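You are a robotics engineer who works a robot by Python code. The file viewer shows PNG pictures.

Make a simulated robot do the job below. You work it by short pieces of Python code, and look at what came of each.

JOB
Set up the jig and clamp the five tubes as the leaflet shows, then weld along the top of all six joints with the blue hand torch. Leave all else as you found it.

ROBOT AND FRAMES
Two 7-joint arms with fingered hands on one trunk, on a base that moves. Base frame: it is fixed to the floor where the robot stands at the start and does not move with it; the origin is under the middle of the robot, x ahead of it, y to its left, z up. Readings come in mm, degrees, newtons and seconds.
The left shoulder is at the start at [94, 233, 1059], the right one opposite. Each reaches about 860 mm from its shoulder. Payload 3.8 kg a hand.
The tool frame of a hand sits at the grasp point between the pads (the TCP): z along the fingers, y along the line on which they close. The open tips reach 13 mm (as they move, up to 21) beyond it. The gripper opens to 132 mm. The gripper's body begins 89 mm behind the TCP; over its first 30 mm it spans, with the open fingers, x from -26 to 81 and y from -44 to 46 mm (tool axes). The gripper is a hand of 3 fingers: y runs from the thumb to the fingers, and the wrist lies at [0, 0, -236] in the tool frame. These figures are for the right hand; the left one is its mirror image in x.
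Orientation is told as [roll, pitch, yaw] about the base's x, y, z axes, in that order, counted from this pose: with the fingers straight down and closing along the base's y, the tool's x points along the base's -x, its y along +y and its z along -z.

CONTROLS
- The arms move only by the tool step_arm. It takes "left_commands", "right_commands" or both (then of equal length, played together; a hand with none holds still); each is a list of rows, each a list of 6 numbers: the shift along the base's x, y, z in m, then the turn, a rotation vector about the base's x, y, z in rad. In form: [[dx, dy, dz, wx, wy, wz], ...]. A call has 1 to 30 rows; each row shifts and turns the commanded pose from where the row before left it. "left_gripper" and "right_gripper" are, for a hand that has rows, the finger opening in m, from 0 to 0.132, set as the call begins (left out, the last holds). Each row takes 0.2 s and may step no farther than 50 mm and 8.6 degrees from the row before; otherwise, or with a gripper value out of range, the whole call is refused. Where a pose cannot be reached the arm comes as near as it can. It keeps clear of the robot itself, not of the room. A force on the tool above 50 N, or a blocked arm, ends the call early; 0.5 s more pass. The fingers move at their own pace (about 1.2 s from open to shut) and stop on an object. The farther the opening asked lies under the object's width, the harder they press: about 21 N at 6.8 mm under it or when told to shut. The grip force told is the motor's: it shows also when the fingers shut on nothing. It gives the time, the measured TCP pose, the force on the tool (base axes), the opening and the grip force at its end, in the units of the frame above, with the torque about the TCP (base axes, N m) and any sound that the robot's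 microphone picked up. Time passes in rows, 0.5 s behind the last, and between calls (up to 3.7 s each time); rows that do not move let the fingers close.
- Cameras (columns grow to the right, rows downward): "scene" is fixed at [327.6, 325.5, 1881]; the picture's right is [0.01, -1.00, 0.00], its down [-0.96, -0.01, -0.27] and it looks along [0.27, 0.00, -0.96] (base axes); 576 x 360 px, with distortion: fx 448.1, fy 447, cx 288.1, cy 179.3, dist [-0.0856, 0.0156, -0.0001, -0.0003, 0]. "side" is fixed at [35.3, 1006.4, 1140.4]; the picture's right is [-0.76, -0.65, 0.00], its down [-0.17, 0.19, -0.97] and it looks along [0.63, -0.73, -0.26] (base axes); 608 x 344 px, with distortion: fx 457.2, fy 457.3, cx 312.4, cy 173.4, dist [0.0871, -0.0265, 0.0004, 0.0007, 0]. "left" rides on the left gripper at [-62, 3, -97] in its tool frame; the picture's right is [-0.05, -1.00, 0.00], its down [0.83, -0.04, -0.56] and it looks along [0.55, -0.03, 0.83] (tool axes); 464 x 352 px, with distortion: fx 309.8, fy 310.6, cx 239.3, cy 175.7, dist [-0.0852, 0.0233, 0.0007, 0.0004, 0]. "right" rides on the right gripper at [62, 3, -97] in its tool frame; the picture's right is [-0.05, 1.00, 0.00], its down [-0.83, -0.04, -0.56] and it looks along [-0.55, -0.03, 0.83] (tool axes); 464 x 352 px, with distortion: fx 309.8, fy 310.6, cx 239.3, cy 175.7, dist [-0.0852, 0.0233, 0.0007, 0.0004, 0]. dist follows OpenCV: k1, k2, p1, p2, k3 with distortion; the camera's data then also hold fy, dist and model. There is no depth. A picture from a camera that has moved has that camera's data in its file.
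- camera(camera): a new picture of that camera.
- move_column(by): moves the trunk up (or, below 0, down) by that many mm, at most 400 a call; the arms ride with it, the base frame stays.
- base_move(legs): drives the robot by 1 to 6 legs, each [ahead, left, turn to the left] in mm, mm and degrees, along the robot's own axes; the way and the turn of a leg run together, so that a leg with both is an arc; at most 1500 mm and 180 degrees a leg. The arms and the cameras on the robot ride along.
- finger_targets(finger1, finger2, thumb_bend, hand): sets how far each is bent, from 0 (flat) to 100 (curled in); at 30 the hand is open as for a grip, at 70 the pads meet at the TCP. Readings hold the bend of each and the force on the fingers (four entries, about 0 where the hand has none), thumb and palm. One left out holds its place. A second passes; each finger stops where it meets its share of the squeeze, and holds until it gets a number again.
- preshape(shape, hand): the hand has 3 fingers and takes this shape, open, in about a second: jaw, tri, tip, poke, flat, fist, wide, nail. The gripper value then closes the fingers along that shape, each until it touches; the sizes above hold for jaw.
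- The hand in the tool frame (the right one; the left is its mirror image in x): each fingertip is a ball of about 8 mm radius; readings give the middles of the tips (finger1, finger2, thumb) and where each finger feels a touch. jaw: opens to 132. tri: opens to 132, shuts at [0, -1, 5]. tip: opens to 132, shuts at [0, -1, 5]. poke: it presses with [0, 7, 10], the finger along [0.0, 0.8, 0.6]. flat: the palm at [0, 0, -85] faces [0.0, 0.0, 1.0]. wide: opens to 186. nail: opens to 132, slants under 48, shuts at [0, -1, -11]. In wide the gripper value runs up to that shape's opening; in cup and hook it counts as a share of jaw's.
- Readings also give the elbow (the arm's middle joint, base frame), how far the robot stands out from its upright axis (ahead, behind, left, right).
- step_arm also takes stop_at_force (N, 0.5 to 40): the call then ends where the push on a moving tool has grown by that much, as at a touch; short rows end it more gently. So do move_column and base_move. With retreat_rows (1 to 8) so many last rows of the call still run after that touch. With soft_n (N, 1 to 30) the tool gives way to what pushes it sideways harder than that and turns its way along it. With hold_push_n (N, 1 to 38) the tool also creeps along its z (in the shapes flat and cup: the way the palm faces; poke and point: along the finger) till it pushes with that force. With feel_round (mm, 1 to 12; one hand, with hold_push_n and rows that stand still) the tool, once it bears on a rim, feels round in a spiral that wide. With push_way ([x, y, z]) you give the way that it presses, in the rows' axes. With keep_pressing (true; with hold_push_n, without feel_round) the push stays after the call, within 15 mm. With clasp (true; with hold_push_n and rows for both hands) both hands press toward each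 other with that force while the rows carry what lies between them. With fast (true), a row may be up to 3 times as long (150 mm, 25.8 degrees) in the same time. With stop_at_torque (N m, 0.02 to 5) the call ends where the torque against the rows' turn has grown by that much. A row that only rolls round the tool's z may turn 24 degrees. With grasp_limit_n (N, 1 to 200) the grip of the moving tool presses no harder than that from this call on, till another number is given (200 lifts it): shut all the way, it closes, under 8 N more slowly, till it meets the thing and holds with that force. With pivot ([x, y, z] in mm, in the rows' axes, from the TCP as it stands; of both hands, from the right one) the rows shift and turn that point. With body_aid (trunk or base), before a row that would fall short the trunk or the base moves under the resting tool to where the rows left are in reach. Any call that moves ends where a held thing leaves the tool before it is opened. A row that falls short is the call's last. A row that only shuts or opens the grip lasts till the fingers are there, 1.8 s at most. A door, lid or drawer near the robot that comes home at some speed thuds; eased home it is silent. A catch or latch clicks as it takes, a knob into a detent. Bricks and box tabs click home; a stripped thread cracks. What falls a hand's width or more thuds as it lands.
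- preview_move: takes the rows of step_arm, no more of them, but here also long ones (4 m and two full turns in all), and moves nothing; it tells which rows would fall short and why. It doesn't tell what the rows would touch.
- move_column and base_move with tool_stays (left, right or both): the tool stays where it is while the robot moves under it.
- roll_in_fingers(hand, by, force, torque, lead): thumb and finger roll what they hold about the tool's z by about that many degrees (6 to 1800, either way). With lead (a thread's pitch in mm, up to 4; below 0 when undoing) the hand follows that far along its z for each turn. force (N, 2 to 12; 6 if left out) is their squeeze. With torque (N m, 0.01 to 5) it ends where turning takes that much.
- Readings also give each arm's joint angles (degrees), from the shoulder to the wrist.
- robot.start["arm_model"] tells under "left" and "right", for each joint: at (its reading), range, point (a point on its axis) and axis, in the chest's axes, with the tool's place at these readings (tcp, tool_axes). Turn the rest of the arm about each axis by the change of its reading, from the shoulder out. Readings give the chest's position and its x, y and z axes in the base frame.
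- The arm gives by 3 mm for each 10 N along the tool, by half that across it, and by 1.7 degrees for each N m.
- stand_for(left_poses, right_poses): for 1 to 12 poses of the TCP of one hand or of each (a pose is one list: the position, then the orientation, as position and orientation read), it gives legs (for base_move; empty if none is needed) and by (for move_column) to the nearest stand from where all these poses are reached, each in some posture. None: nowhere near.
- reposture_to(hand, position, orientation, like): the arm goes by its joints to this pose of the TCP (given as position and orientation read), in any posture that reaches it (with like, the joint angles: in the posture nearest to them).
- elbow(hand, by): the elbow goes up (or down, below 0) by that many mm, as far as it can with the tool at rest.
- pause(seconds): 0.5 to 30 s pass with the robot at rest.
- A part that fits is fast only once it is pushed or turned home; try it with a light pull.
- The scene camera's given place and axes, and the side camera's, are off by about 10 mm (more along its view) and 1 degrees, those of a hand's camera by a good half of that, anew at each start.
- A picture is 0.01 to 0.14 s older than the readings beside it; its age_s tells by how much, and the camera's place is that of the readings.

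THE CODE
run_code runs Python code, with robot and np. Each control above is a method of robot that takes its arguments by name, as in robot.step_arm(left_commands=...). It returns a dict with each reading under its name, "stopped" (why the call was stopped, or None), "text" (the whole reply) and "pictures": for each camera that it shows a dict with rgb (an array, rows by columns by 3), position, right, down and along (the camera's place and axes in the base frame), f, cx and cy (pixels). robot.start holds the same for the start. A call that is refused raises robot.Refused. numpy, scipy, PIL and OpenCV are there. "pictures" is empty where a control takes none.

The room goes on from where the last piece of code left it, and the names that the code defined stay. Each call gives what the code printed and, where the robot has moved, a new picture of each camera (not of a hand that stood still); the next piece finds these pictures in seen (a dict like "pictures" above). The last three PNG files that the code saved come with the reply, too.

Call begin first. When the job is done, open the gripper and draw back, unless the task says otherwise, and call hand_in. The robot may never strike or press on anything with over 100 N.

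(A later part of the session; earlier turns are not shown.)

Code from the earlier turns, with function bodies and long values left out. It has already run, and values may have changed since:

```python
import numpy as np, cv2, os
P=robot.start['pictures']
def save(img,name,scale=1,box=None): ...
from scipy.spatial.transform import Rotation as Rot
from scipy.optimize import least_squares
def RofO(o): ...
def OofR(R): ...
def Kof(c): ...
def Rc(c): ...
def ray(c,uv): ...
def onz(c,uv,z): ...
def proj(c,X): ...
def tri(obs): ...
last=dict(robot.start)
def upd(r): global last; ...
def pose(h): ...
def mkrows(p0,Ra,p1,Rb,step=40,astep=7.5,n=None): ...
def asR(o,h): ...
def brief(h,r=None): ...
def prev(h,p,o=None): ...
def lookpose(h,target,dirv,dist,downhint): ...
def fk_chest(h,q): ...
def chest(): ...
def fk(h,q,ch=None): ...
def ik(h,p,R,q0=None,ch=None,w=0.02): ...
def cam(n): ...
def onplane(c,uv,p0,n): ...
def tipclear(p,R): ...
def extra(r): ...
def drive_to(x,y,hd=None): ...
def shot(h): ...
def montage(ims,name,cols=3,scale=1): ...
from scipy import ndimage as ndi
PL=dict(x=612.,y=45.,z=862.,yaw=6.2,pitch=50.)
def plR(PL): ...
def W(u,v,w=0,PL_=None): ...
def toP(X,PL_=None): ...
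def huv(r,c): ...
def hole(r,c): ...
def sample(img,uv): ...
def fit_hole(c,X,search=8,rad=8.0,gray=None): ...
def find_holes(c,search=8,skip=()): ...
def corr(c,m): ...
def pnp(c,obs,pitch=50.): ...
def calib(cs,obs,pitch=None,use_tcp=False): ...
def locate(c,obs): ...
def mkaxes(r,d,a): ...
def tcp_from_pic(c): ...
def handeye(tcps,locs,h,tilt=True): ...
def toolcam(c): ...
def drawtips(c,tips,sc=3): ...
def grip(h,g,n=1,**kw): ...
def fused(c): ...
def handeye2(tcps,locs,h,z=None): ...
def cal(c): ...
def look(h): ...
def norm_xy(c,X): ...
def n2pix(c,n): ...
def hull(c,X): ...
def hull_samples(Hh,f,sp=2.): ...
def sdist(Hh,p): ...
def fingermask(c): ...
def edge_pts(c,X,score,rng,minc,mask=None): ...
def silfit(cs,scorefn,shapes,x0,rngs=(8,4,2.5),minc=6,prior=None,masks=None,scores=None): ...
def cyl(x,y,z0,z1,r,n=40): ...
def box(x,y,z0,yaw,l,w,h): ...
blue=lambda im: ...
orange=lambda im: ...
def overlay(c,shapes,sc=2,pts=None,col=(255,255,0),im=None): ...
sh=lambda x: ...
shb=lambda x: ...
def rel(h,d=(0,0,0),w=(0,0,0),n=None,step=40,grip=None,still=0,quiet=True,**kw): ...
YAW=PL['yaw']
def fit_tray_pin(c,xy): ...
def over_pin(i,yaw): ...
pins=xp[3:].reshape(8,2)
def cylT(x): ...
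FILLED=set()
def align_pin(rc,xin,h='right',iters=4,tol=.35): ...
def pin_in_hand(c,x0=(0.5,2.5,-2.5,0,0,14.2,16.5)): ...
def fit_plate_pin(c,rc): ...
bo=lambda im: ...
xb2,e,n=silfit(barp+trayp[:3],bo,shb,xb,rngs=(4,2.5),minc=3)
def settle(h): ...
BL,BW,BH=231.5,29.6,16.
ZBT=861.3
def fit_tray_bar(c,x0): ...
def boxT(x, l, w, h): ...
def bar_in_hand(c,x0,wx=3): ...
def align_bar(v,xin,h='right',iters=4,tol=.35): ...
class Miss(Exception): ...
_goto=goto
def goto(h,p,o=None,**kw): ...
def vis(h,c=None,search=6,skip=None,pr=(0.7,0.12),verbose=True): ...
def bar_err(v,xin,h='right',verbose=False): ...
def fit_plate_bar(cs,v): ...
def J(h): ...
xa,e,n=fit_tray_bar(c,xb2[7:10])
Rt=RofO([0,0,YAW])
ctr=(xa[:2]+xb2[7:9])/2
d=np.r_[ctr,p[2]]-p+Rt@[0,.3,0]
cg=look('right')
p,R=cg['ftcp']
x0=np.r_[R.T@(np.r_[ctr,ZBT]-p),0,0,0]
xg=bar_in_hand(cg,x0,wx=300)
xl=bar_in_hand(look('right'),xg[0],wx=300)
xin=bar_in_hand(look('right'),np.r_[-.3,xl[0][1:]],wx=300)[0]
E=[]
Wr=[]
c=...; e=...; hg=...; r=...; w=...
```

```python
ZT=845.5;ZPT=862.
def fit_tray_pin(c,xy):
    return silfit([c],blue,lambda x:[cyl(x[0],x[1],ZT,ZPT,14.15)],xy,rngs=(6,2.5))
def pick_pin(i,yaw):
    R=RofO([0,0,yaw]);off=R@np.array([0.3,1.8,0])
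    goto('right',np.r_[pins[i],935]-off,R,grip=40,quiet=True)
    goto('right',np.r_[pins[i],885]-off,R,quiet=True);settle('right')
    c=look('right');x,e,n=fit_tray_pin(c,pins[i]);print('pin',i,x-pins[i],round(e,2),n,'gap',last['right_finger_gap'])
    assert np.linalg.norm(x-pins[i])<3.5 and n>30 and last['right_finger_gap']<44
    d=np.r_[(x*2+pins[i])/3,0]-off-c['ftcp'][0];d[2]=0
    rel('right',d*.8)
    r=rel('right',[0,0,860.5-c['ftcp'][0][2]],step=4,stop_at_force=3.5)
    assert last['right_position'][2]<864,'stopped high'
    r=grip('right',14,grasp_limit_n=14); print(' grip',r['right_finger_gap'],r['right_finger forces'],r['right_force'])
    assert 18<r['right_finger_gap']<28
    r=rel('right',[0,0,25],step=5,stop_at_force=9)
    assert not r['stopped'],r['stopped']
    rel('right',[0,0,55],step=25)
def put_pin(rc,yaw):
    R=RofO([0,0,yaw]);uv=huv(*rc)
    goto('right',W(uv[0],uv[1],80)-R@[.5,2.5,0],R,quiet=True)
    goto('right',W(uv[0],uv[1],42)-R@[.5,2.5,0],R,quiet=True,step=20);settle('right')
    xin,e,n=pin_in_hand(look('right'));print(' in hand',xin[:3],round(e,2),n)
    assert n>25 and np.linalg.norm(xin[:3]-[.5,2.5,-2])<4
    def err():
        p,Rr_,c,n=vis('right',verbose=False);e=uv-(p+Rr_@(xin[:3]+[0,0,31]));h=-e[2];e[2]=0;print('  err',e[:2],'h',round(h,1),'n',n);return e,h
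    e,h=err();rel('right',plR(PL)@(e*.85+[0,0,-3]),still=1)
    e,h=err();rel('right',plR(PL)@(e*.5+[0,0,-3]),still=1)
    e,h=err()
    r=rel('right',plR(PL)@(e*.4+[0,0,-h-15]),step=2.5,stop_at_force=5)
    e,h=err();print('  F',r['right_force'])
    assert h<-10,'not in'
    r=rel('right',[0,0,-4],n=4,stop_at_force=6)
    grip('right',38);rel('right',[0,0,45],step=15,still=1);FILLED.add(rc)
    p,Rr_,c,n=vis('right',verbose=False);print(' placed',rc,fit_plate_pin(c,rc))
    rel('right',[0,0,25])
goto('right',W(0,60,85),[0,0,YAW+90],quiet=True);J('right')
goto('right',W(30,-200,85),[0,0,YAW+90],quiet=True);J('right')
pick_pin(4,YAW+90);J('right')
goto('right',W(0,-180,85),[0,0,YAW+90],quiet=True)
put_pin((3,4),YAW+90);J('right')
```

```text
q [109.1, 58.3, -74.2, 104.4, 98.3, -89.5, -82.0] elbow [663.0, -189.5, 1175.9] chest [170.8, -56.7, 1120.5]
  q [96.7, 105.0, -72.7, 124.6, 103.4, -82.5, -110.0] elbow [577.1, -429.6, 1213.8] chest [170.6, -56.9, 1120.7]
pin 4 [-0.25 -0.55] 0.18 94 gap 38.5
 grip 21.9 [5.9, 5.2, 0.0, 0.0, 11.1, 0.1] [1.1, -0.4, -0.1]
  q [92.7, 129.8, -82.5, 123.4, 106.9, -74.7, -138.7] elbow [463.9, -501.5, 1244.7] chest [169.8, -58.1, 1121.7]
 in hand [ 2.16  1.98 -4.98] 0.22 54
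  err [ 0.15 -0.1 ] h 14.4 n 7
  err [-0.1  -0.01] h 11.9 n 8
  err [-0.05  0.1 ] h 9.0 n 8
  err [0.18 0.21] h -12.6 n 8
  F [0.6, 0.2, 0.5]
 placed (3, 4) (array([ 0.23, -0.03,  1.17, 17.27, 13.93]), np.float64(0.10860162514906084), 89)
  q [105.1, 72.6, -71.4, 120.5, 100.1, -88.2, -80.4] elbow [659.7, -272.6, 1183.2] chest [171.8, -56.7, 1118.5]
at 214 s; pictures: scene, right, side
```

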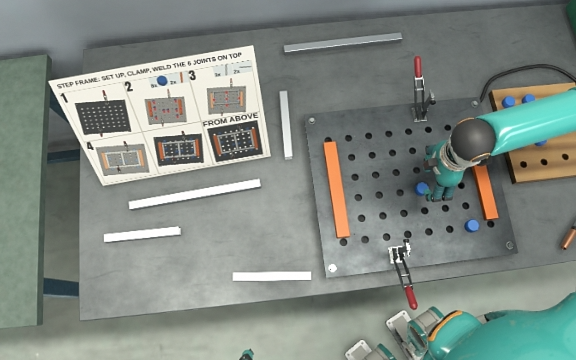

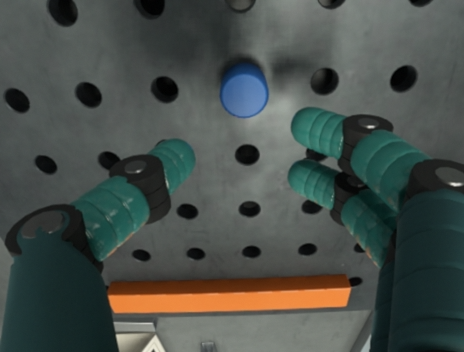

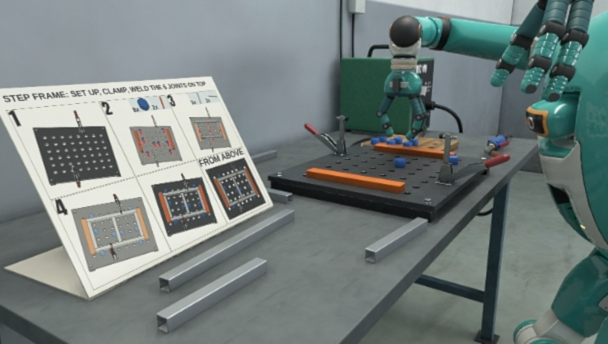

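```python
Y9=YAW+90
def to_tray():
    p=toP(pose('right')[0])
    if p[1]>-100: goto('right',W(20,p[1],88),[0,0,Y9],quiet=True)
    goto('right',W(40,-200,88),[0,0,Y9],quiet=True)
def to_plate(v):
    goto('right',W(20,-180,85),[0,0,Y9],quiet=True)
    goto('right',W(20,v,85),[0,0,Y9],quiet=True)
for i,rc in ((1,(3,3)),(5,(2,1))):
    to_tray();pick_pin(i,Y9);J('right');to_plate(huv(*rc)[1]);put_pin(rc,Y9)
```

```text
pin 1 [-0.24 -0.43] 0.2 94 gap 40.8
 grip 23.1 [4.2, 3.5, 0.0, 0.0, 7.3, 0.0] [-0.8, -0.3, 0.4]
  q [85.2, 115.9, -69.6, 114.1, 106.8, -78.3, -132.4] elbow [530.0, -465.4, 1228.3] chest [172.0, -56.9, 1118.8]
 in hand [ 0.67  2.08 -2.61] 0.16 52
  err [0.44 0.08] h 13.4 n 6
  err [-0.64  0.32] h 11.1 n 5
  err [0.46 0.27] h 7.4 n 5
  err [0.18 0.23] h -12.6 n 5
  F [0.3, -0.1, 0.5]
 placed (3, 3) (array([-0.28,  0.03,  1.23, 17.26, 13.94]), np.float64(0.09301339574209212), 74)
pin 5 [1.22 0.15] 0.22 94 gap 41.0
 grip 22.0 [4.7, 2.7, 0.0, 0.1, 7.1, 0.0] [0.7, 0.1, 0.6]
  q [78.9, 122.7, -69.0, 111.3, 110.2, -74.7, -143.1] elbow [505.5, -479.4, 1245.5] chest [171.7, -57.4, 1117.4]
 in hand [ 1.91  1.96 -3.28] 0.2 56
  err [1.61 2.08] h 12.4 n 3
  err [0.51 0.32] h 10.4 n 2
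  err [ 0.08 -0.22] h 6.5 n 2
  err [0.38 0.52] h -12.0 n 1
  F [-0.3, 0.4, 2.5]
 placed (2, 1) (array([ 0.04, -0.  ,  1.24, 17.05, 13.96]), np.float64(0.12460980608124617), 89)
at 261 s; pictures: scene, right, side
```

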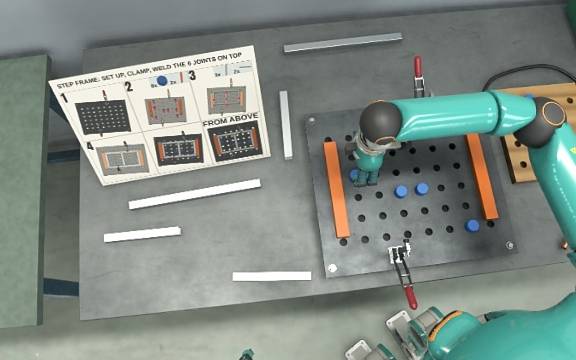

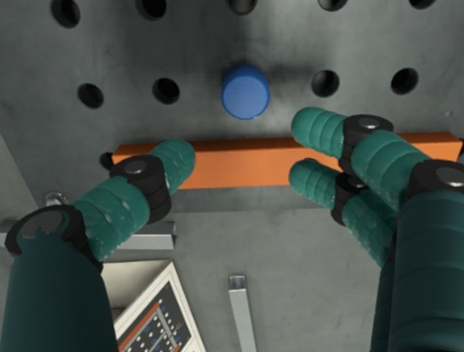

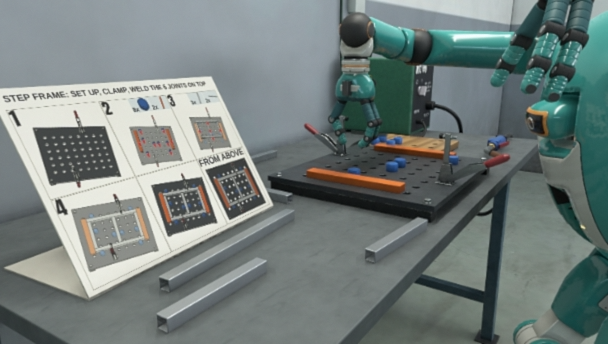

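```python
for i,rc in ((2,(0,1)),(6,(3,6))):
    to_tray();pick_pin(i,Y9);J('right');to_plate(huv(*rc)[1]);put_pin(rc,Y9);J('right')
```

```text
pin 2 [ 0.52 -1.15] 0.18 94 gap 41.1
 grip 20.9 [5.5, 5.1, 0.0, 0.0, 10.2, 0.1] [-0.1, 0.5, -0.2]
  q [74.9, 107.2, -57.6, 100.5, 105.0, -82.3, -137.2] elbow [567.7, -443.9, 1207.7] chest [169.8, -57.1, 1121.5]
 in hand [ 1.46  2.75 -4.29] 0.16 55
no holes
  err [0.5  0.07] h 14.7 n 0
no holes
  err [-0.83  0.54] h 12.2 n 0
no holes
  err [ 0.52 -0.38] h 9.3 n 0
no holes
  err [0.15 0.59] h -12.0 n 0
  F [-0.5, -3.2, 3.5]
no holes
 placed (0, 1) (array([-0.51,  0.06,  0.08, 17.43, 14.  ]), np.float64(0.11944130947441668), 89)
  q [105.3, 38.4, -62.8, 59.4, 84.3, -98.6, -109.3] elbow [636.1, -91.4, 1137.2] chest [170.0, -58.0, 1123.0]
pin 6 [-0.17 -0.08] 0.27 94 gap 40.2
 grip 23.2 [5.6, 4.3, 0.1, 0.1, 10.0, 0.0] [-0.1, -0.3, 0.9]
  q [61.7, 113.0, -51.1, 97.3, 109.2, -78.3, -146.5] elbow [544.2, -456.3, 1226.7] chest [169.7, -58.6, 1124.5]
 in hand [ 2.35  2.37 -3.55] 0.15 51
  err [-0.13  2.38] h 14.9 n 9
  err [-0.33  0.1 ] h 12.6 n 8
  err [-0.34  0.45] h 9.1 n 9
  err [0.32 0.39] h -12.6 n 6
  F [-0.4, -1.4, 0.4]
 placed (3, 6) (array([-0.02,  0.  ,  0.13, 18.46, 13.86]), np.float64(0.06653790325464697), 73)
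  q [81.4, 88.3, -48.5, 130.7, 99.8, -92.4, -88.3] elbow [625.9, -377.6, 1162.8] chest [169.4, -57.7, 1122.9]
at 311 s; pictures: scene, right, side
```

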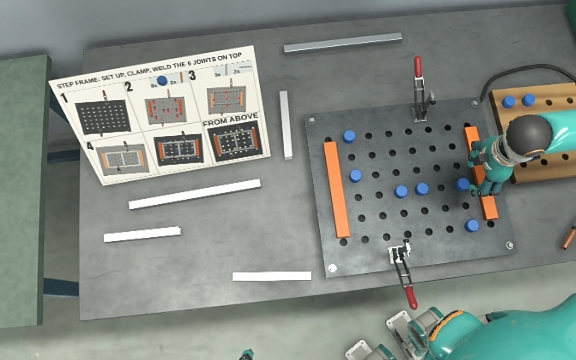

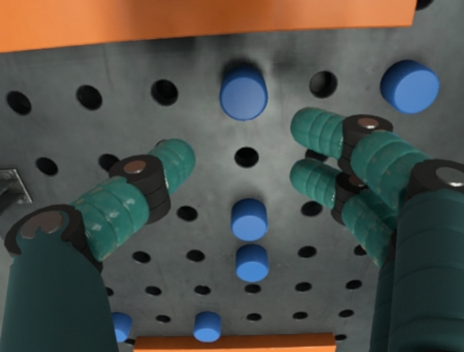

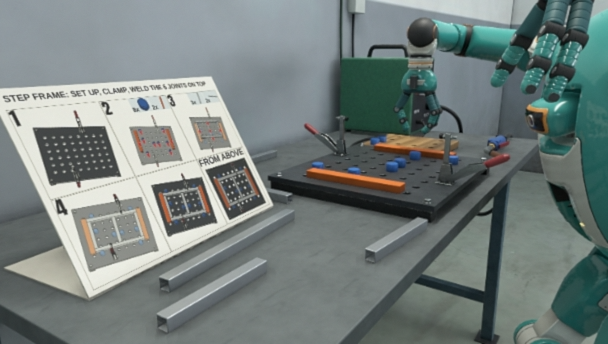

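```python
to_tray();pick_pin(3,Y9);J('right')
goto('right',W(125,-190,85),[0,0,Y9],quiet=True);put_pin((0,6),Y9);J('right')
goto('right',W(125,-200,88),[0,0,Y9],quiet=True)
pick_pin(7,Y9);J('right');to_plate(0);J('right')
goto('right',W(0,100,85),[0,0,YAW]);J('right')
r=prev('right',W(-20,125,85),[0,0,YAW-90])
```

```text
pin 3 [ 0.59 -0.47] 0.26 94 gap 41.0
 grip 23.3 [5.9, 6.0, 0.0, 0.0, 10.6, 0.1] [-0.5, -0.4, -0.4]
  q [71.8, 96.3, -49.4, 84.7, 99.1, -89.7, -143.0] elbow [603.2, -413.9, 1172.3] chest [169.3, -58.0, 1124.5]
 in hand [ 1.69  2.47 -3.88] 0.2 52
  err [-1.38 -0.4 ] h 14.2 n 5
  err [-0.54 -0.61] h 11.8 n 6
  err [-0.46 -0.41] h 8.3 n 6
  err [-0.22  0.6 ] h -12.5 n 5
  F [-0.1, -1.1, 2.6]
 placed (0, 6) (array([ 0.25, -0.03,  0.89, 17.55, 13.91]), np.float64(0.11699735252327115), 87)
  q [83.6, 78.9, -50.9, 97.1, 92.5, -97.2, -114.2] elbow [644.9, -331.7, 1140.7] chest [168.9, -58.0, 1124.7]
pin 7 [ 0.96 -1.35] 0.21 94 gap 40.6
 grip 24.0 [3.8, 2.8, 0.0, 0.0, 6.5, 0.0] [0.1, -0.4, -1.0]
  q [68.5, 102.5, -50.9, 82.2, 103.5, -86.6, -151.1] elbow [583.1, -433.8, 1187.4] chest [170.0, -56.7, 1122.2]
  q [91.6, 62.7, -53.3, 108.7, 91.7, -101.4, -86.4] elbow [666.2, -241.2, 1119.2] chest [169.8, -56.4, 1122.6]
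right p [607.0, 144.4, 941.4] o [0.1, 0.1, 7.0] F [-0.2, -0.4, -1.1] M [-0.03, -0.03, 0.01] gap 21.1 gf 13.9 stop None t 346.9
  q [97.8, 45.9, -57.7, 96.0, 87.5, -102.1, 7.9] elbow [650.8, -145.6, 1117.2] chest [169.6, -58.5, 1126.8]
every row is in reach
right fingertips at the last pose, as now bent (base frame): [[600.0, 182.0, 938.0], [602.0, 158.0, 938.0], [565.0, 166.0, 940.0]]
at 347 s; pictures: scene, right, side
```

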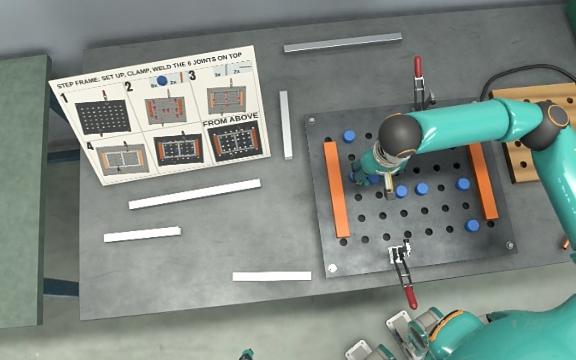

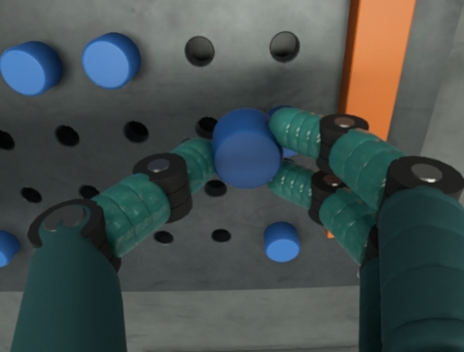

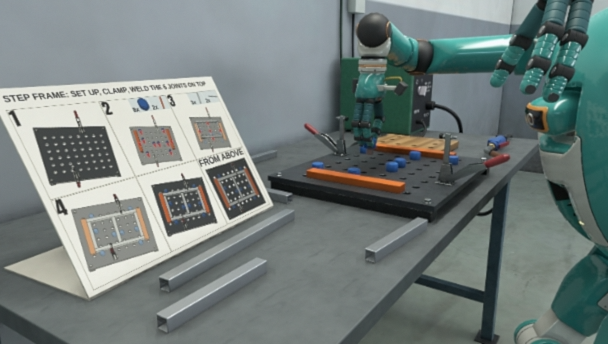

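```python
goto('right',W(-20,125,85),[0,0,YAW-90]);J('right')
put_pin((5,1),YAW-90);J('right')
goto('right',W(-20,125,150),[0,0,YAW-90]);settle('right')
v1=look('right');save(v1['rgb'],'a.png',2)
```

```text
right p [582.9, 169.4, 943.1] o [-0.1, -0.4, -82.8] F [-0.7, 0.7, -0.9] M [-0.02, 0.01, 0.03] gap 21.1 gf 14.0 stop None t 349.7
  q [101.7, 42.1, -61.5, 93.9, 89.0, -100.4, 100.8] elbow [644.8, -117.9, 1128.7] chest [169.8, -58.5, 1126.3]
 in hand [ 2.42  1.53 -3.53] 0.13 52
  err [ 2.69 -1.65] h 14.5 n 5
  err [ 0.42 -0.17] h 10.9 n 5
  err [0.36 0.02] h 7.7 n 6
  err [-0.37 -1.06] h -12.1 n 5
  F [0.4, -0.2, 3.3]
 placed (5, 1) (array([ 0.14, -0.02,  0.16, 17.68, 13.98]), np.float64(0.06131752845793305), 88)
  q [105.7, 39.2, -63.2, 110.0, 93.2, -98.8, 121.5] elbow [639.5, -96.2, 1131.2] chest [171.0, -57.2, 1117.7]
right p [584.1, 168.5, 1004.9] o [-0.4, -0.3, -82.4] F [-0.2, 0.2, 0.2] M [-0.01, 0.01, -0.01] gap 38.1 gf 0.0 stop None t 361.0
at 361 s; pictures: scene, right, side, a.png
```

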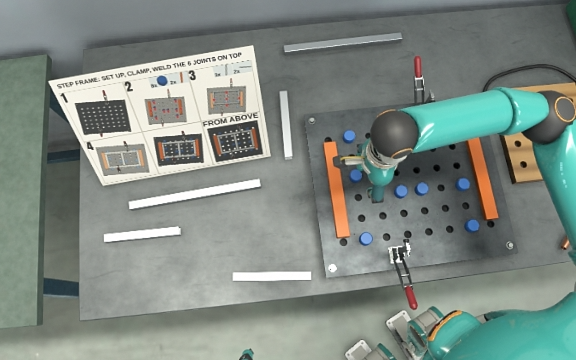

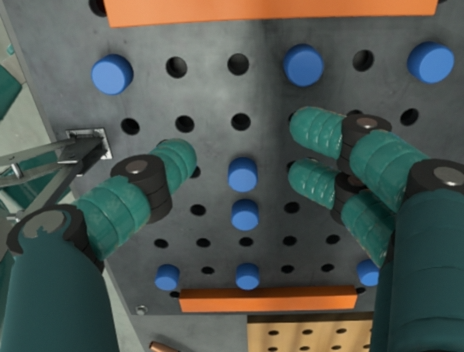

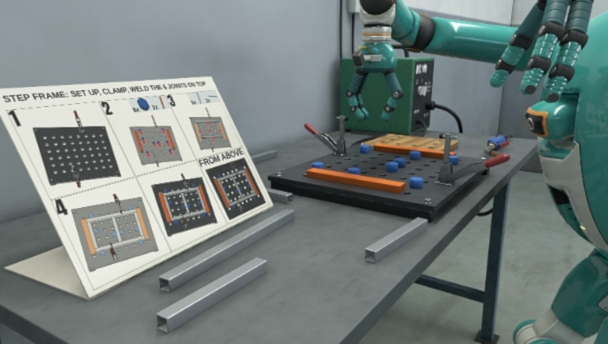

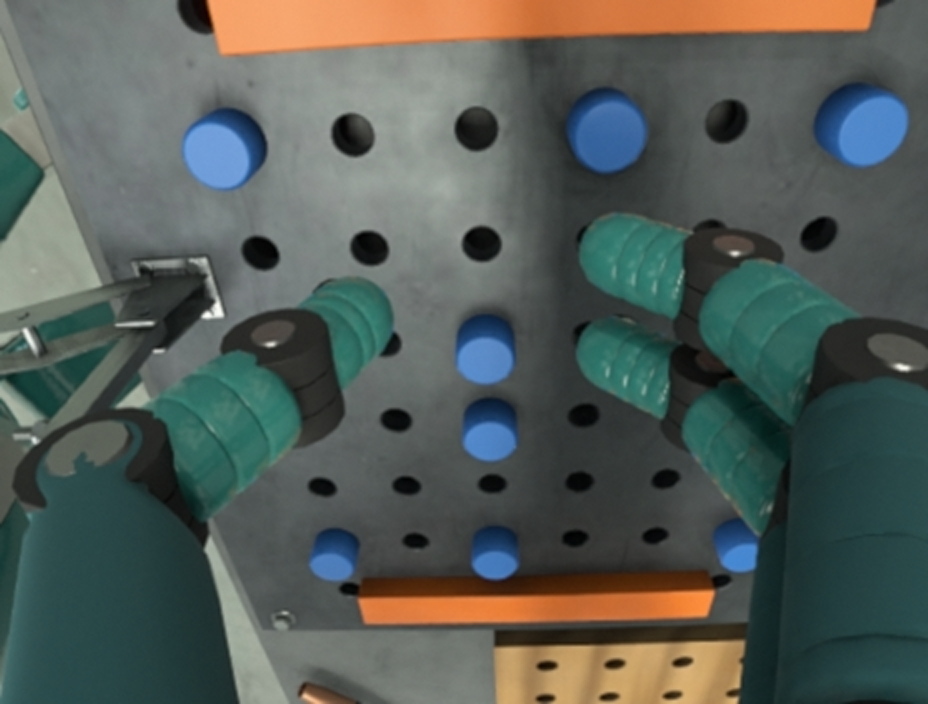

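```python
views=[]
grip('right',132)
p,R,c,n=vis('right');views.append(c)
for uv,o in (((-130,170,165),[0,0,YAW-90]),((130,70,165),[0,0,YAW-90]),((0,100,165),[0,0,YAW]),((0,-100,165),[0,0,YAW]),((140,-170,165),[0,0,YAW+90]),((-120,-60,165),[0,0,YAW+90]),((0,20,165),[0,0,YAW+90])):
    r=_goto('right',W(*uv),o,quiet=True);settle('right');p,R,c,n=vis('right');views.append(c)
montage([c['rgb'] for c in views],'a.png',3,1)
shp=lambda x:[boxT([*W(x[0+5*i],x[1+5*i],x[2+5*i]),0,x[3+5*i],YAW+x[4+5*i]],x[10],x[11],-13) for i in range(2)]
xbars,e,n=silfit(views,bo,shp,[0,175,16,0,0,0,-175,16,0,0,BL,BW],rngs=(4,2.5),minc=3);print(xbars,e,n)
```

```text
vis n 26 shift [-1.12 -0.67 -0.19 -0.05 -0.03 -0.02] rms 0.07
vis n 18 shift [-0.89 -0.41 -0.04 -0.08  0.03  0.01] rms 0.05
vis n 17 shift [-0.79 -0.15 -0.17  0.02 -0.04  0.04] rms 0.08
vis n 14 shift [ 0.17  0.15  0.21 -0.   -0.05  0.01] rms 0.06
vis n 13 shift [ 0.96 -0.43 -0.29 -0.03 -0.05 -0.03] rms 0.05
vis n 17 shift [ 0.26  0.43 -0.65  0.07  0.01 -0.06] rms 0.05
vis n 20 shift [-0.28  0.23  1.39  0.05 -0.06 -0.01] rms 0.06
vis n 14 shift [-0.55  0.05 -0.32 -0.04  0.01 -0.04] rms 0.06
[  -0.09  174.7    17.94   -0.01   -0.03   -0.48 -174.7    18.52   -0.07   -0.05  231.15   30.08] 0.40221245356121493 2152
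at 379 s; pictures: scene, right, side, a.png
```

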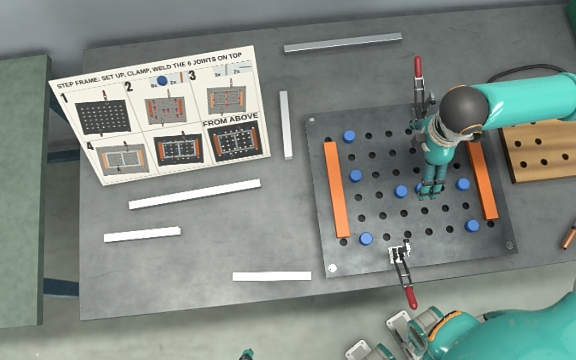

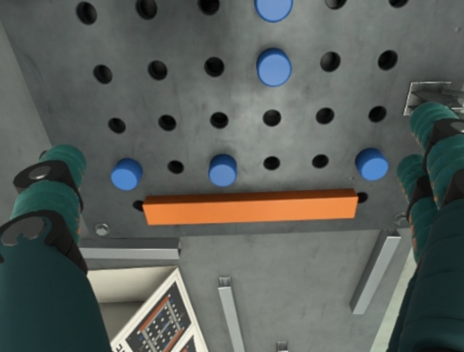

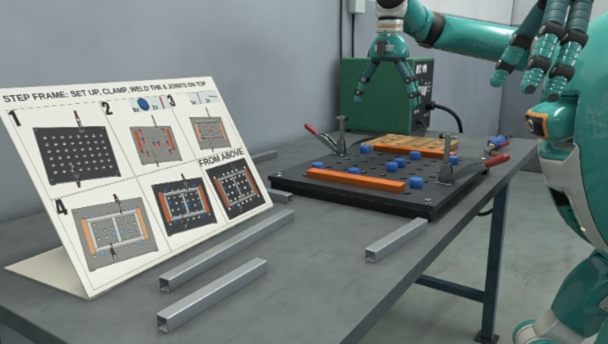

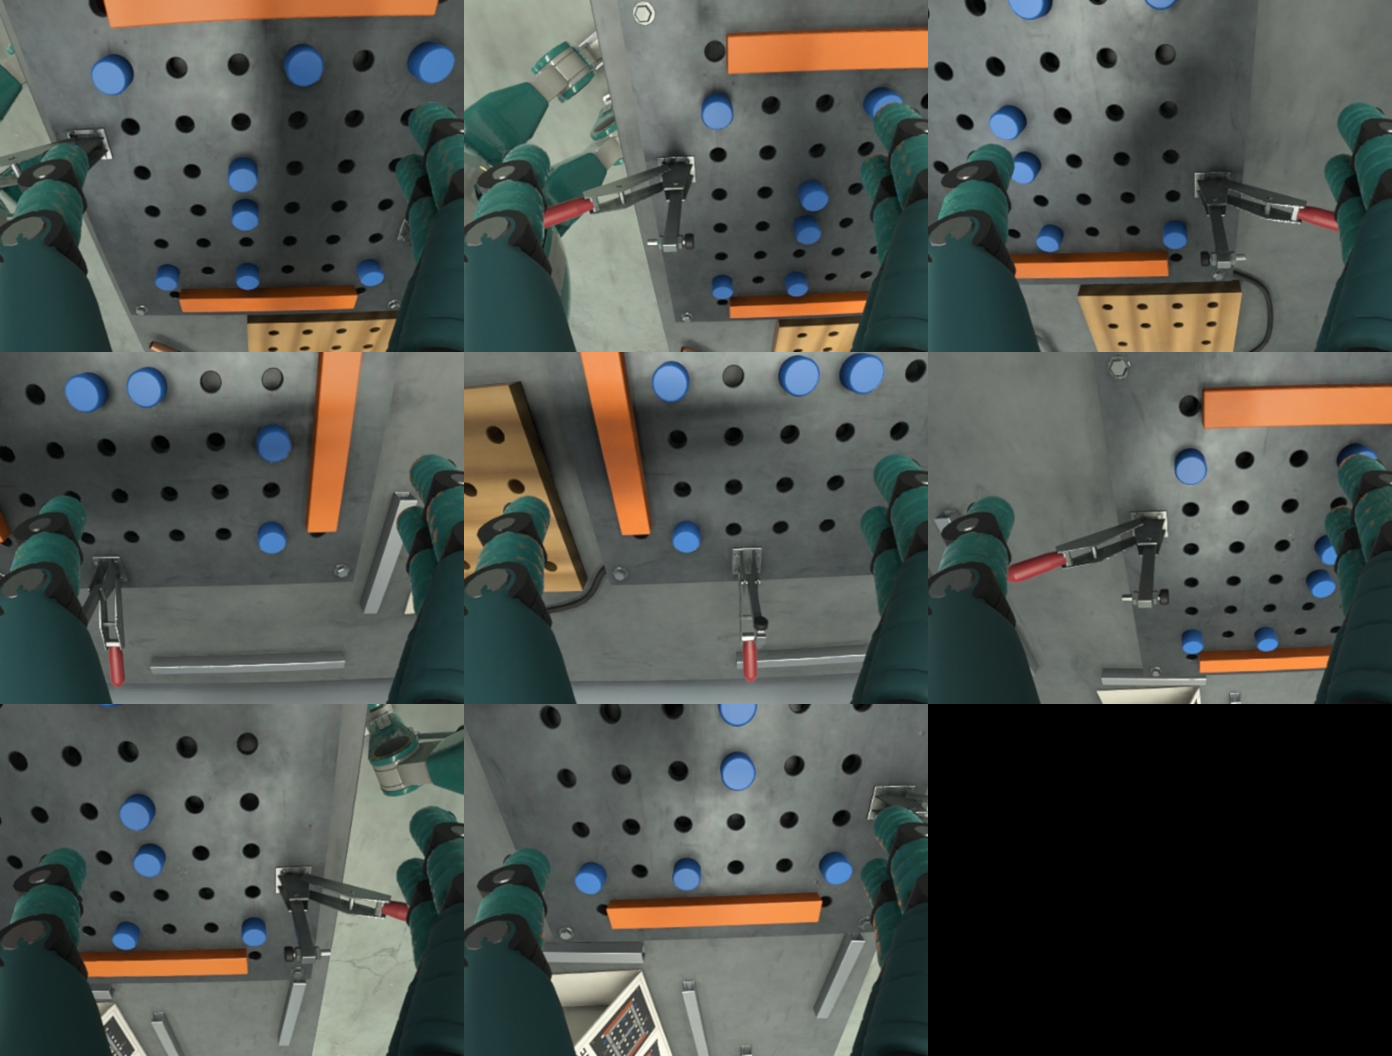

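```python
S0=dict(P['scene']);D0=dict(P['side'])
S1=corr(S0,np.zeros(6))
g=S1['rgb'].astype(float).mean(2)
# scene: dark blob centroids near predicted holes
def scene_obs(c,win):
    o=[]
    for r in range(6):
        for k in range(8):
            u=proj(c,hole(r,k));x0,y0=np.round(u).astype(int);w=g[y0-win:y0+win+1,x0-win:x0+win+1];rg=c['rgb'][y0-win:y0+win+1,x0-win:x0+win+1].astype(int)
            if np.abs(rg[...,1]-rg[...,0]).max()>25: continue
            bg=np.median(w);m=np.clip(bg*.8-w,0,None)
            if m.sum()<300 or m[0].sum()+m[-1].sum()+m[:,0].sum()+m[:,-1].sum()>40: continue
            cy,cx=ndi.center_of_mass(m);o.append((r,k,np.array([x0-win+cx,y0-win+cy])))
    return o
o=scene_obs(S1,9);print(len(o))
def pnp_prior(c,X,U,sp=10,sr=1,s=.3):
    f=lambda m:np.r_[(proj(corr(c,m),X)-U).ravel()/s,m[:3]/sp,m[3:]/sr]
    r=least_squares(f,np.zeros(6),loss='soft_l1',f_scale=2);return r.x,np.sqrt(np.mean(r.fun[:-6]**2))*s
mS,e=pnp_prior(S0,np.array([hole(a[0],a[1]) for a in o]),np.array([a[2] for a in o]));print(mS,e)
o=scene_obs(corr(S0,mS),7);mS,e=pnp_prior(S0,np.array([hole(a[0],a[1]) for a in o]),np.array([a[2] for a in o]));print(len(o),mS,e)
SC=corr(S0,mS)
PINS=[(0,1),(0,6),(2,1),(3,3),(3,4),(3,6),(5,1),(5,6)]
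def jigshapes(): return [cyl(*hole(*rc)[:2],PL['z'],PL['z']+18,14) for rc in PINS]+[box(*W(0,v,0),YAW,230,29.4,18) for v in(175,-175)]
Dn=cam('side');im=Dn['rgb'].astype(float);bm=(im[...,2]-im[...,0]>45)&(im[...,2]-im[...,1]>25);lb,n=ndi.label(bm);cs=np.array(ndi.center_of_mass(bm,lb,range(1,n+1)))[:,::-1];ar=ndi.sum(bm,lb,range(1,n+1))
pr=proj(Dn,np.array([hole(*rc)+[0,0,9] for rc in PINS]));print(pr,cs[ar>20],ar[ar>20])
ZTAB=823
for nm,a_,b_ in (('S1',(104,238),(180,230.5)),('L1',(129,205),(260,183)),('S2',(233,276.5),(311,276)),('S3',(283.3,91),(288.4,158)),('L2',(284,48.5),(401.5,36))):
    A=onz(SC,[a_,b_],ZTAB+20);print(nm,A.mean(0),np.linalg.norm(A[1]-A[0]).round(0),np.degrees(np.arctan2(*(A[1]-A[0])[1::-1])).round(1))
print('edge',toP(onz(SC,[(80,320),(300,298),(560,263)],ZTAB)),'leaf',onz(SC,[(270.5,156.5),(103.5,185.5)],ZTAB))
save(views[5]['rgb'],'a.png',5,(60,140,270,290));save(views[1]['rgb'],'b.png',5,(60,140,270,290))
```

```text
28
[-3.15  7.    6.8  -0.67 -0.03 -0.01] 0.06198700671717289
30 [-3.82  6.77  6.94 -0.66 -0.06 -0.01] 0.05747761869603919
[[316.36 169.04]
 [364.08 151.  ]
 [352.75 174.97]
 [390.97 168.99]
 [399.3  164.87]
 [414.36 157.42]
 [415.2  185.15]
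 [452.08 162.21]] [[142.67 103.27]
 [497.14 139.46]
 [364.38 148.36]
 [414.73 154.83]
 [453.45 159.03]
 [395.54 164.01]
 [317.75 164.09]
 [353.86 169.61]
 [416.04 181.51]] [ 70.  95.  66.  66.  60. 180.  56.  57. 139.]
S1 [486.7  671.07 843.  ] 180.0 -83.4
L1 [585.31 553.57 843.  ] 316.0 -79.5
S2 [394.71 365.4  843.  ] 176.0 -89.0
S3 [768.52 338.28 843.  ] 182.0 -175.4
L2 [1006.56  187.92  843.  ] 318.0 -82.0
edge [[-233.55  792.77  -34.36]
 [-237.39  286.51  -34.36]
 [-236.1  -341.51  -34.36]] leaf [[688.45 375.36 823.  ]
 [609.47 785.88 823.  ]]
at 379 s; pictures: a.png, b.png
```

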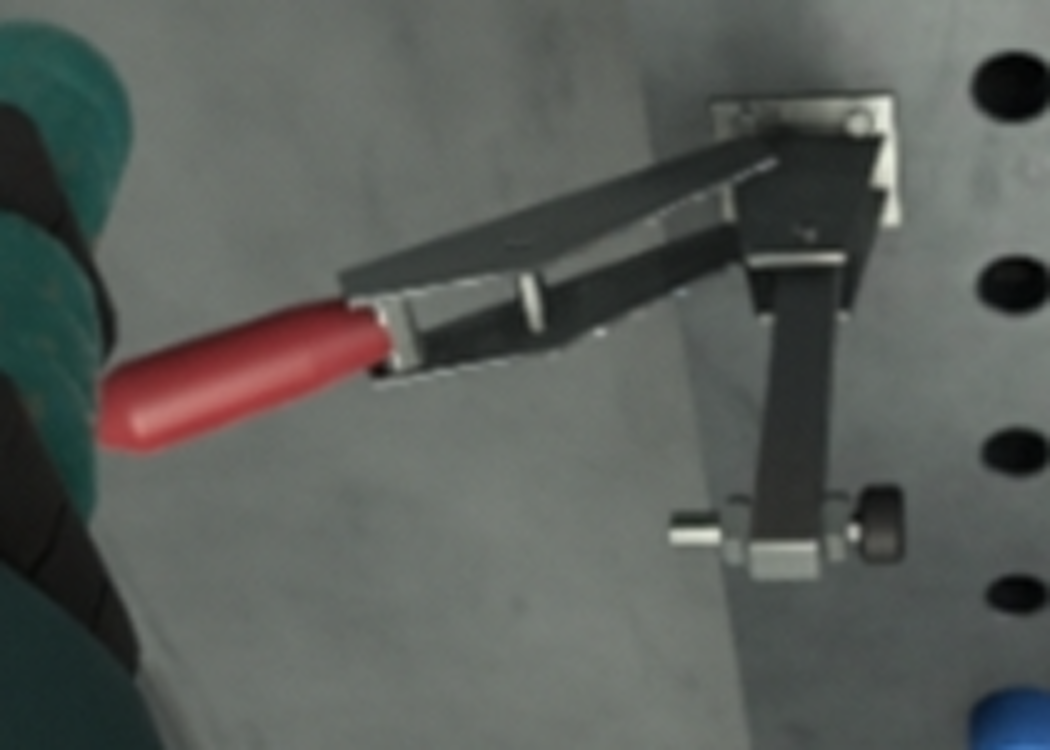

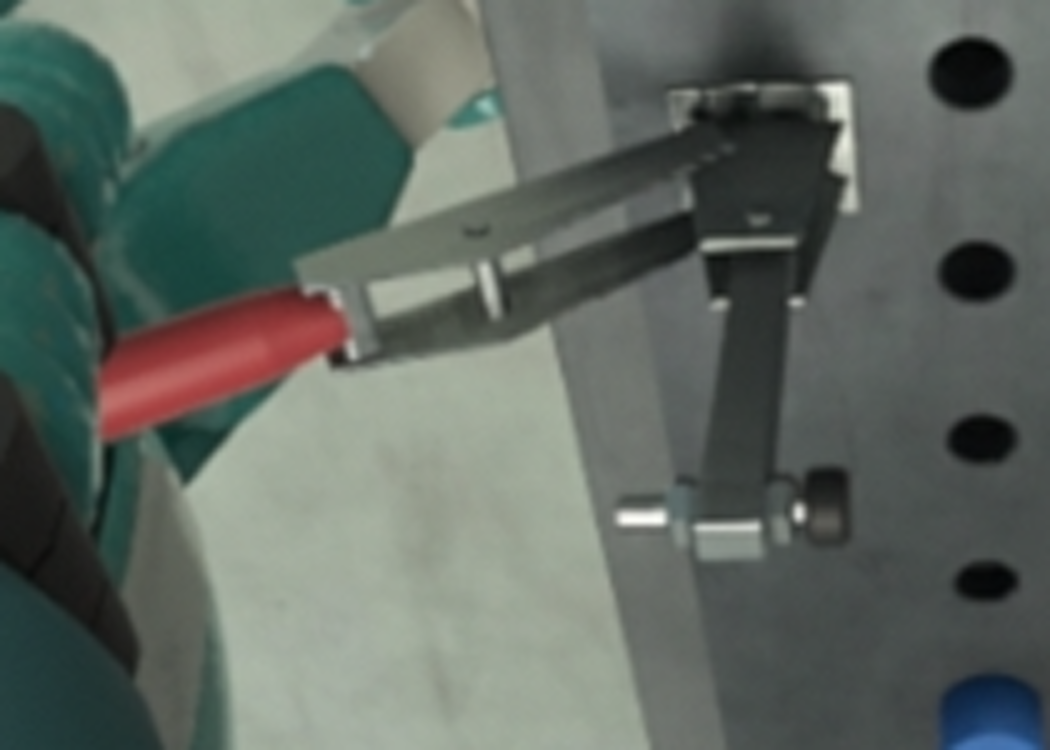

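```python
Xs=np.array([hole(*rc)+[0,0,9] for rc in [(0,1),(0,6),(2,1),(3,6),(5,6)]]+[hole(5,1)+[0,0,9]])
Us=np.array([[317.75,164.09],[364.38,148.36],[353.86,169.61],[414.73,154.83],[453.45,159.03],[416.04,181.51]])
mD,e=pnp_prior(D0,Xs,Us,s=1.);DC=corr(D0,mD);print(mD,e)
def side():
    c=cam('side');return corr(c,mD)
def scene():
    c=cam('scene');return corr(c,mS)
s=side()
xD,e,n=silfit([s],None,lambda x:[jigshapes()[-2]],[0],scores=[bo(s['rgb'].astype(float))],rngs=(3,),minc=3);print(e,n)
im=overlay(s,jigshapes(),4)
for uu in (-236,-286,-336,-386):
    for z in (650,700,750,800,823,850,900,950,1000,1050):
        X=W(uu,-80,0);X[2]=z;u=(proj(s,X)+.5)*4;cv2.circle(im,(int(u[0]),int(u[1])),3,(255,255,0),-1)
        if uu==-286: cv2.putText(im,f'{z}',(int(u[0])-45,int(u[1])),0,0.5,(255,0,0),1)
save(im,'a.png',1,(1500,250,2432,1250))
print(toP([148,-72,0]))
```

```text
[-3.62  8.23 -0.91  0.15 -0.08  0.62] 0.5481660674048803
1.6272476653800976 105
[-481.94  -59.24 -857.36]
at 379 s; pictures: a.png
```

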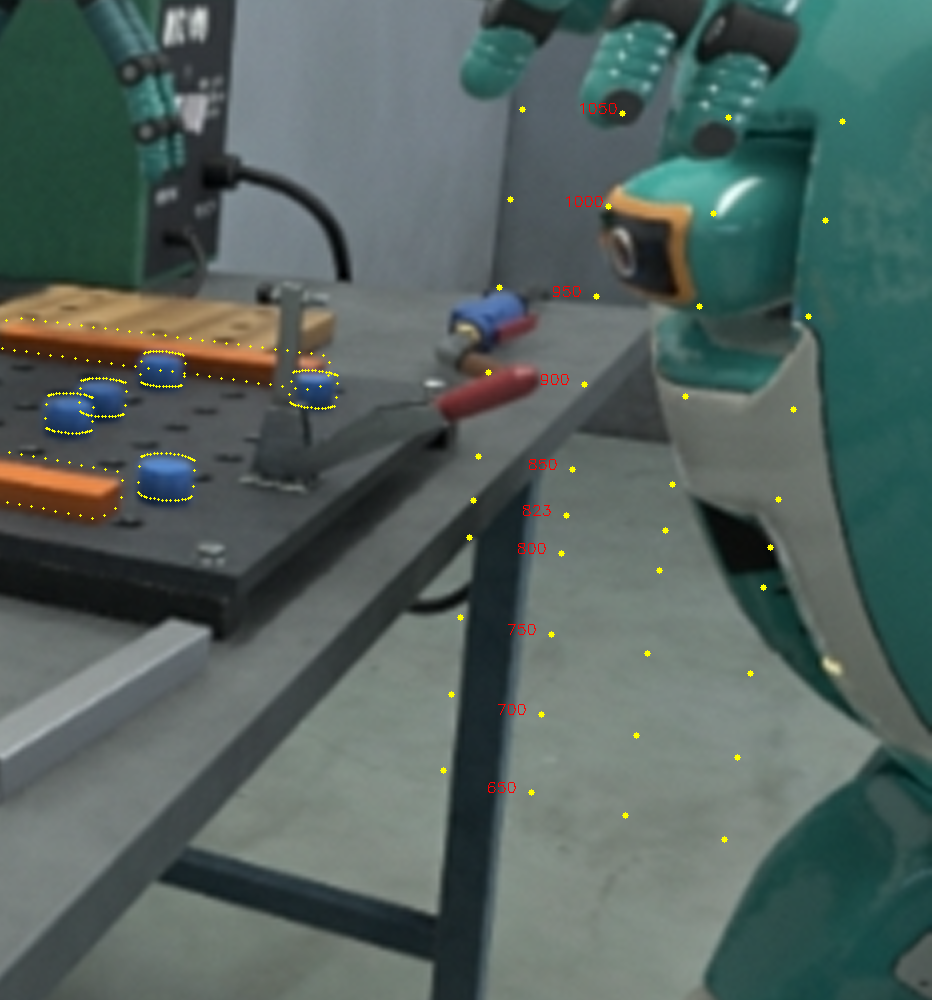

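```python
def rob(p):
    X,Y,H=last['robot x, y, heading'];return np.array([X,Y,0])+Rot.from_euler('z',H,degrees=True).apply(p)
goto('right',[640,-60,1060],[0,-10,40],quiet=True);J('right')
drive_to(20,-72)
H=last['robot x, y, heading'][2]
pL=rob([150,320,600]);q,e,mg,el=ik('left',pL,RofO([0,-15,H]),[-10,10,0,50,0,0,0]);print(pL,q,e,mg,el)
r=upd(robot.reposture_to(hand='left',position=[float(a) for a in pL],orientation=[0,-15,float(H)],like=[float(a) for a in q]));brief('left');J('left');print(last['stands out'])
drive_to(20,280)
```

```text
q [107.7, 93.2, -55.8, 124.5, 108.7, -96.3, -35.0] elbow [612.5, -375.3, 1216.2] chest [171.6, -55.4, 1117.8]
base [23.1, -70.2, 34.7] None 
[-35.75 278.28 600.  ] [-31.28  20.62  -1.6  132.94  15.02 -63.55  97.54] 0.01587000453260518 11.06092109054606 [-334.9   102.37  915.65]
left p [-35.5, 278.3, 600.2] o [-0.1, -15.2, 34.7] F [-0.3, -0.5, -0.4] M [0.0, 0.02, -0.03] gap 132.2 gf 0.1 stop None t 387.8
  q [-31.3, 20.1, -1.2, 132.8, 15.2, -63.4, 96.8] elbow [-334.6, 100.6, 913.8] chest [45.4, -56.1, 1117.8]
[430.0, 280.0, 405.0, 582.0]
base [20.1, 276.0, 34.6] None
at 391 s; pictures: scene, right, left, side
```

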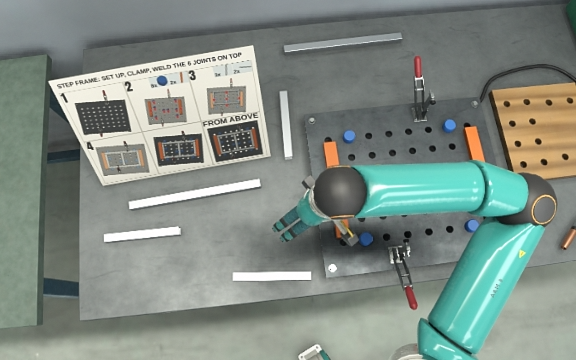

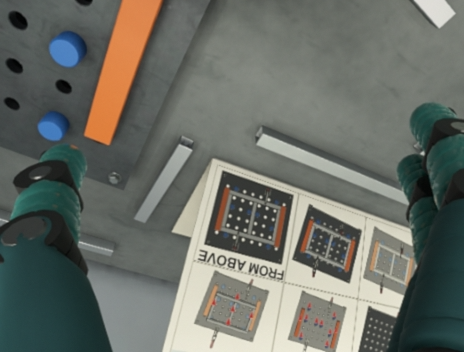

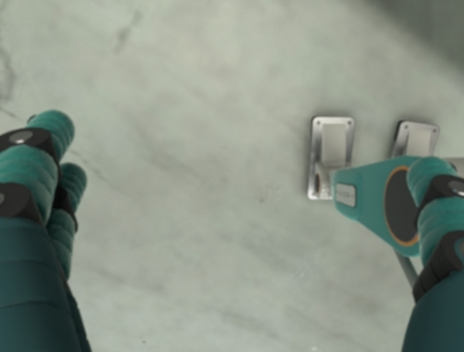

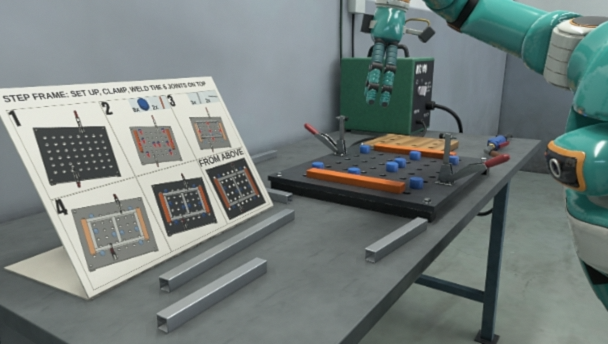

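```python
def drive_to(x,y,hd=None,turn_first=False,**kw):
    X,Y,H=last['robot x, y, heading']; legs=[]
    if hd is not None and turn_first: legs.append([0,0,hd-H]);H=hd
    a=np.radians(H);dx,dy=x-X,y-Y
    if abs(dx)+abs(dy)>1: legs.append([dx*np.cos(a)+dy*np.sin(a),-dx*np.sin(a)+dy*np.cos(a),0])
    if hd is not None and not turn_first: legs.append([0,0,hd-H])
    r=upd(robot.base_move(legs=[[float(v) for v in l] for l in legs],**kw)); print('base',r['robot x, y, heading'],r['stopped'],extra(r)); return r
goto('right',[680,140,1030],[0,-10,40],quiet=True);J('right')
drive_to(135,272,62,turn_first=True,tool_stays='right');brief('right');J('right')
def gapview(v,name='a.png'):
    s=side();im=overlay(s,jigshapes(),3)
    for uu in (-236,-261,-286,-336):
        for z in (700,750,800,823,850,900,950):
            X=W(uu,v,0);X[2]=z;u=(proj(s,X)+.5)*3;cv2.circle(im,(int(u[0]),int(u[1])),3,(255,255,0) if z!=823 else (255,0,0),-1)
    save(im,name,1,(900,200,1824,1032))
gapview(270);print(toP(np.r_[last['robot x, y, heading'][:2],0]))
```

```text
q [92.4, 107.7, -60.6, 96.6, 105.7, -87.3, -80.3] elbow [436.0, -95.0, 1218.4] chest [43.5, 293.2, 1117.0]
base [19.8, 279.0, 54.9] None cut short: leg 1
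right p [678.7, 139.5, 1028.9] o [-0.1, -10.2, 39.6] F [1.2, -0.3, 0.6] M [-0.01, -0.01, 0.0] gap 131.3 gf 0.1 stop None t 395.9
  q [92.4, 143.5, -78.6, 104.9, 115.0, -78.1, -90.4] elbow [400.2, -53.4, 1259.8] chest [35.2, 300.4, 1117.7]
[-565.63  304.95 -857.36]
at 396 s; pictures: scene, right, left, side, a.png
```

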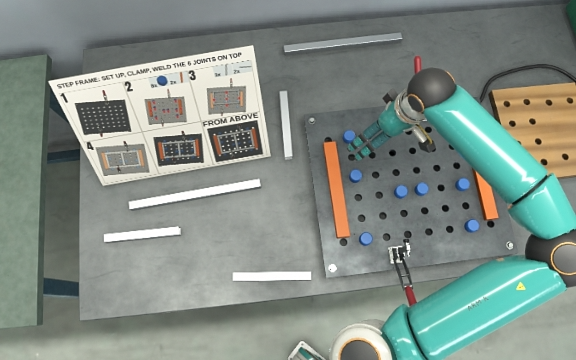

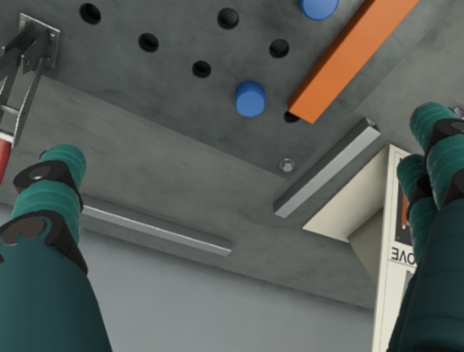

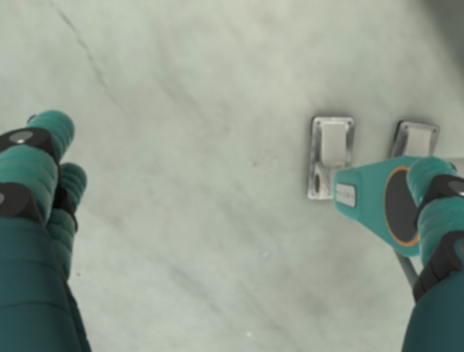

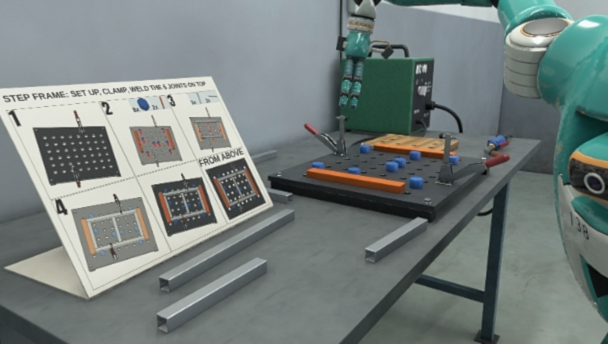

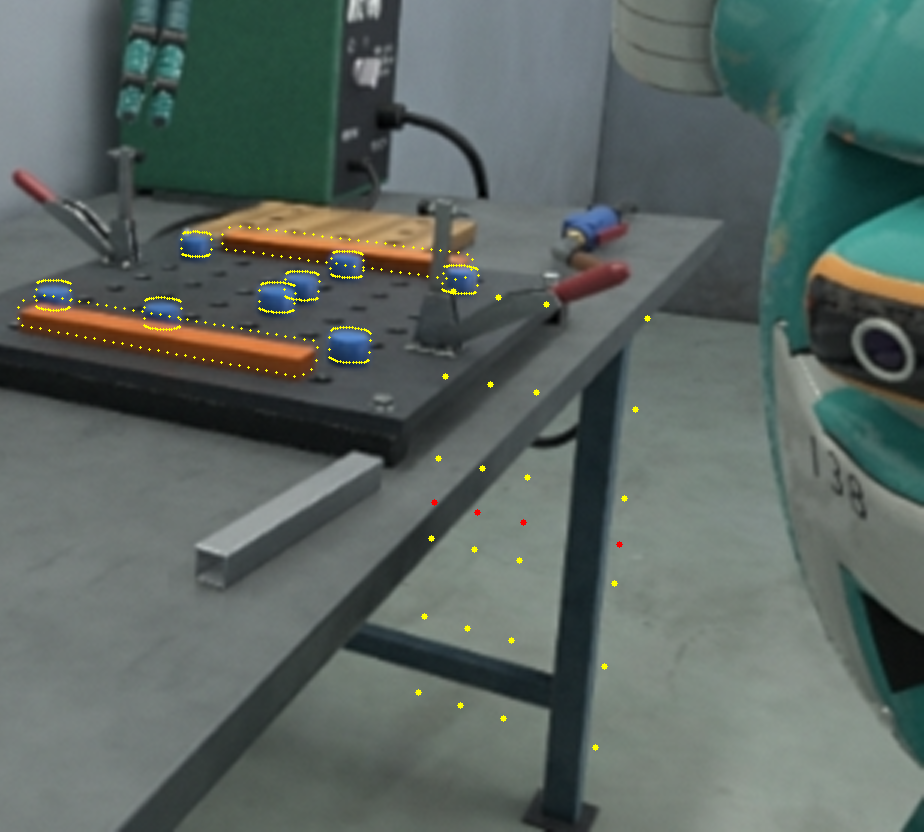

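```python
drive_to(172,283);brief('right');J('right')
gapview(290);print(toP(np.r_[last['robot x, y, heading'][:2],0]))
print(toP(fk('right',last['right_joint angles'])[2][1]))
r=prev('right',[1006,188,960],[0,0,YAW+90]);r=prev('right',[1006,188,840],[0,0,YAW+90])
```

```text
base [172.4, 281.0, 55.1] None 
right p [833.1, 143.9, 1027.9] o [-0.1, -10.2, 39.6] F [0.1, -0.1, 0.0] M [0.0, -0.01, -0.02] gap 131.3 gf 0.0 stop None t 398.0
  q [92.4, 143.5, -78.6, 104.9, 115.0, -78.0, -90.4] elbow [551.3, -48.9, 1257.6] chest [189.3, 304.9, 1117.7]
[-413.96  288.01 -857.36]
[-188.48  184.36  264.27]
every row is in reach
right fingertips at the last pose, as now bent (base frame): [[933.0, 167.0, 956.0], [930.0, 191.0, 956.0], [1080.0, 198.0, 957.0]]
every row is in reach
right fingertips at the last pose, as now bent (base frame): [[933.0, 167.0, 836.0], [930.0, 191.0, 836.0], [1080.0, 198.0, 837.0]]
at 398 s; pictures: scene, right, left, side, a.png
```

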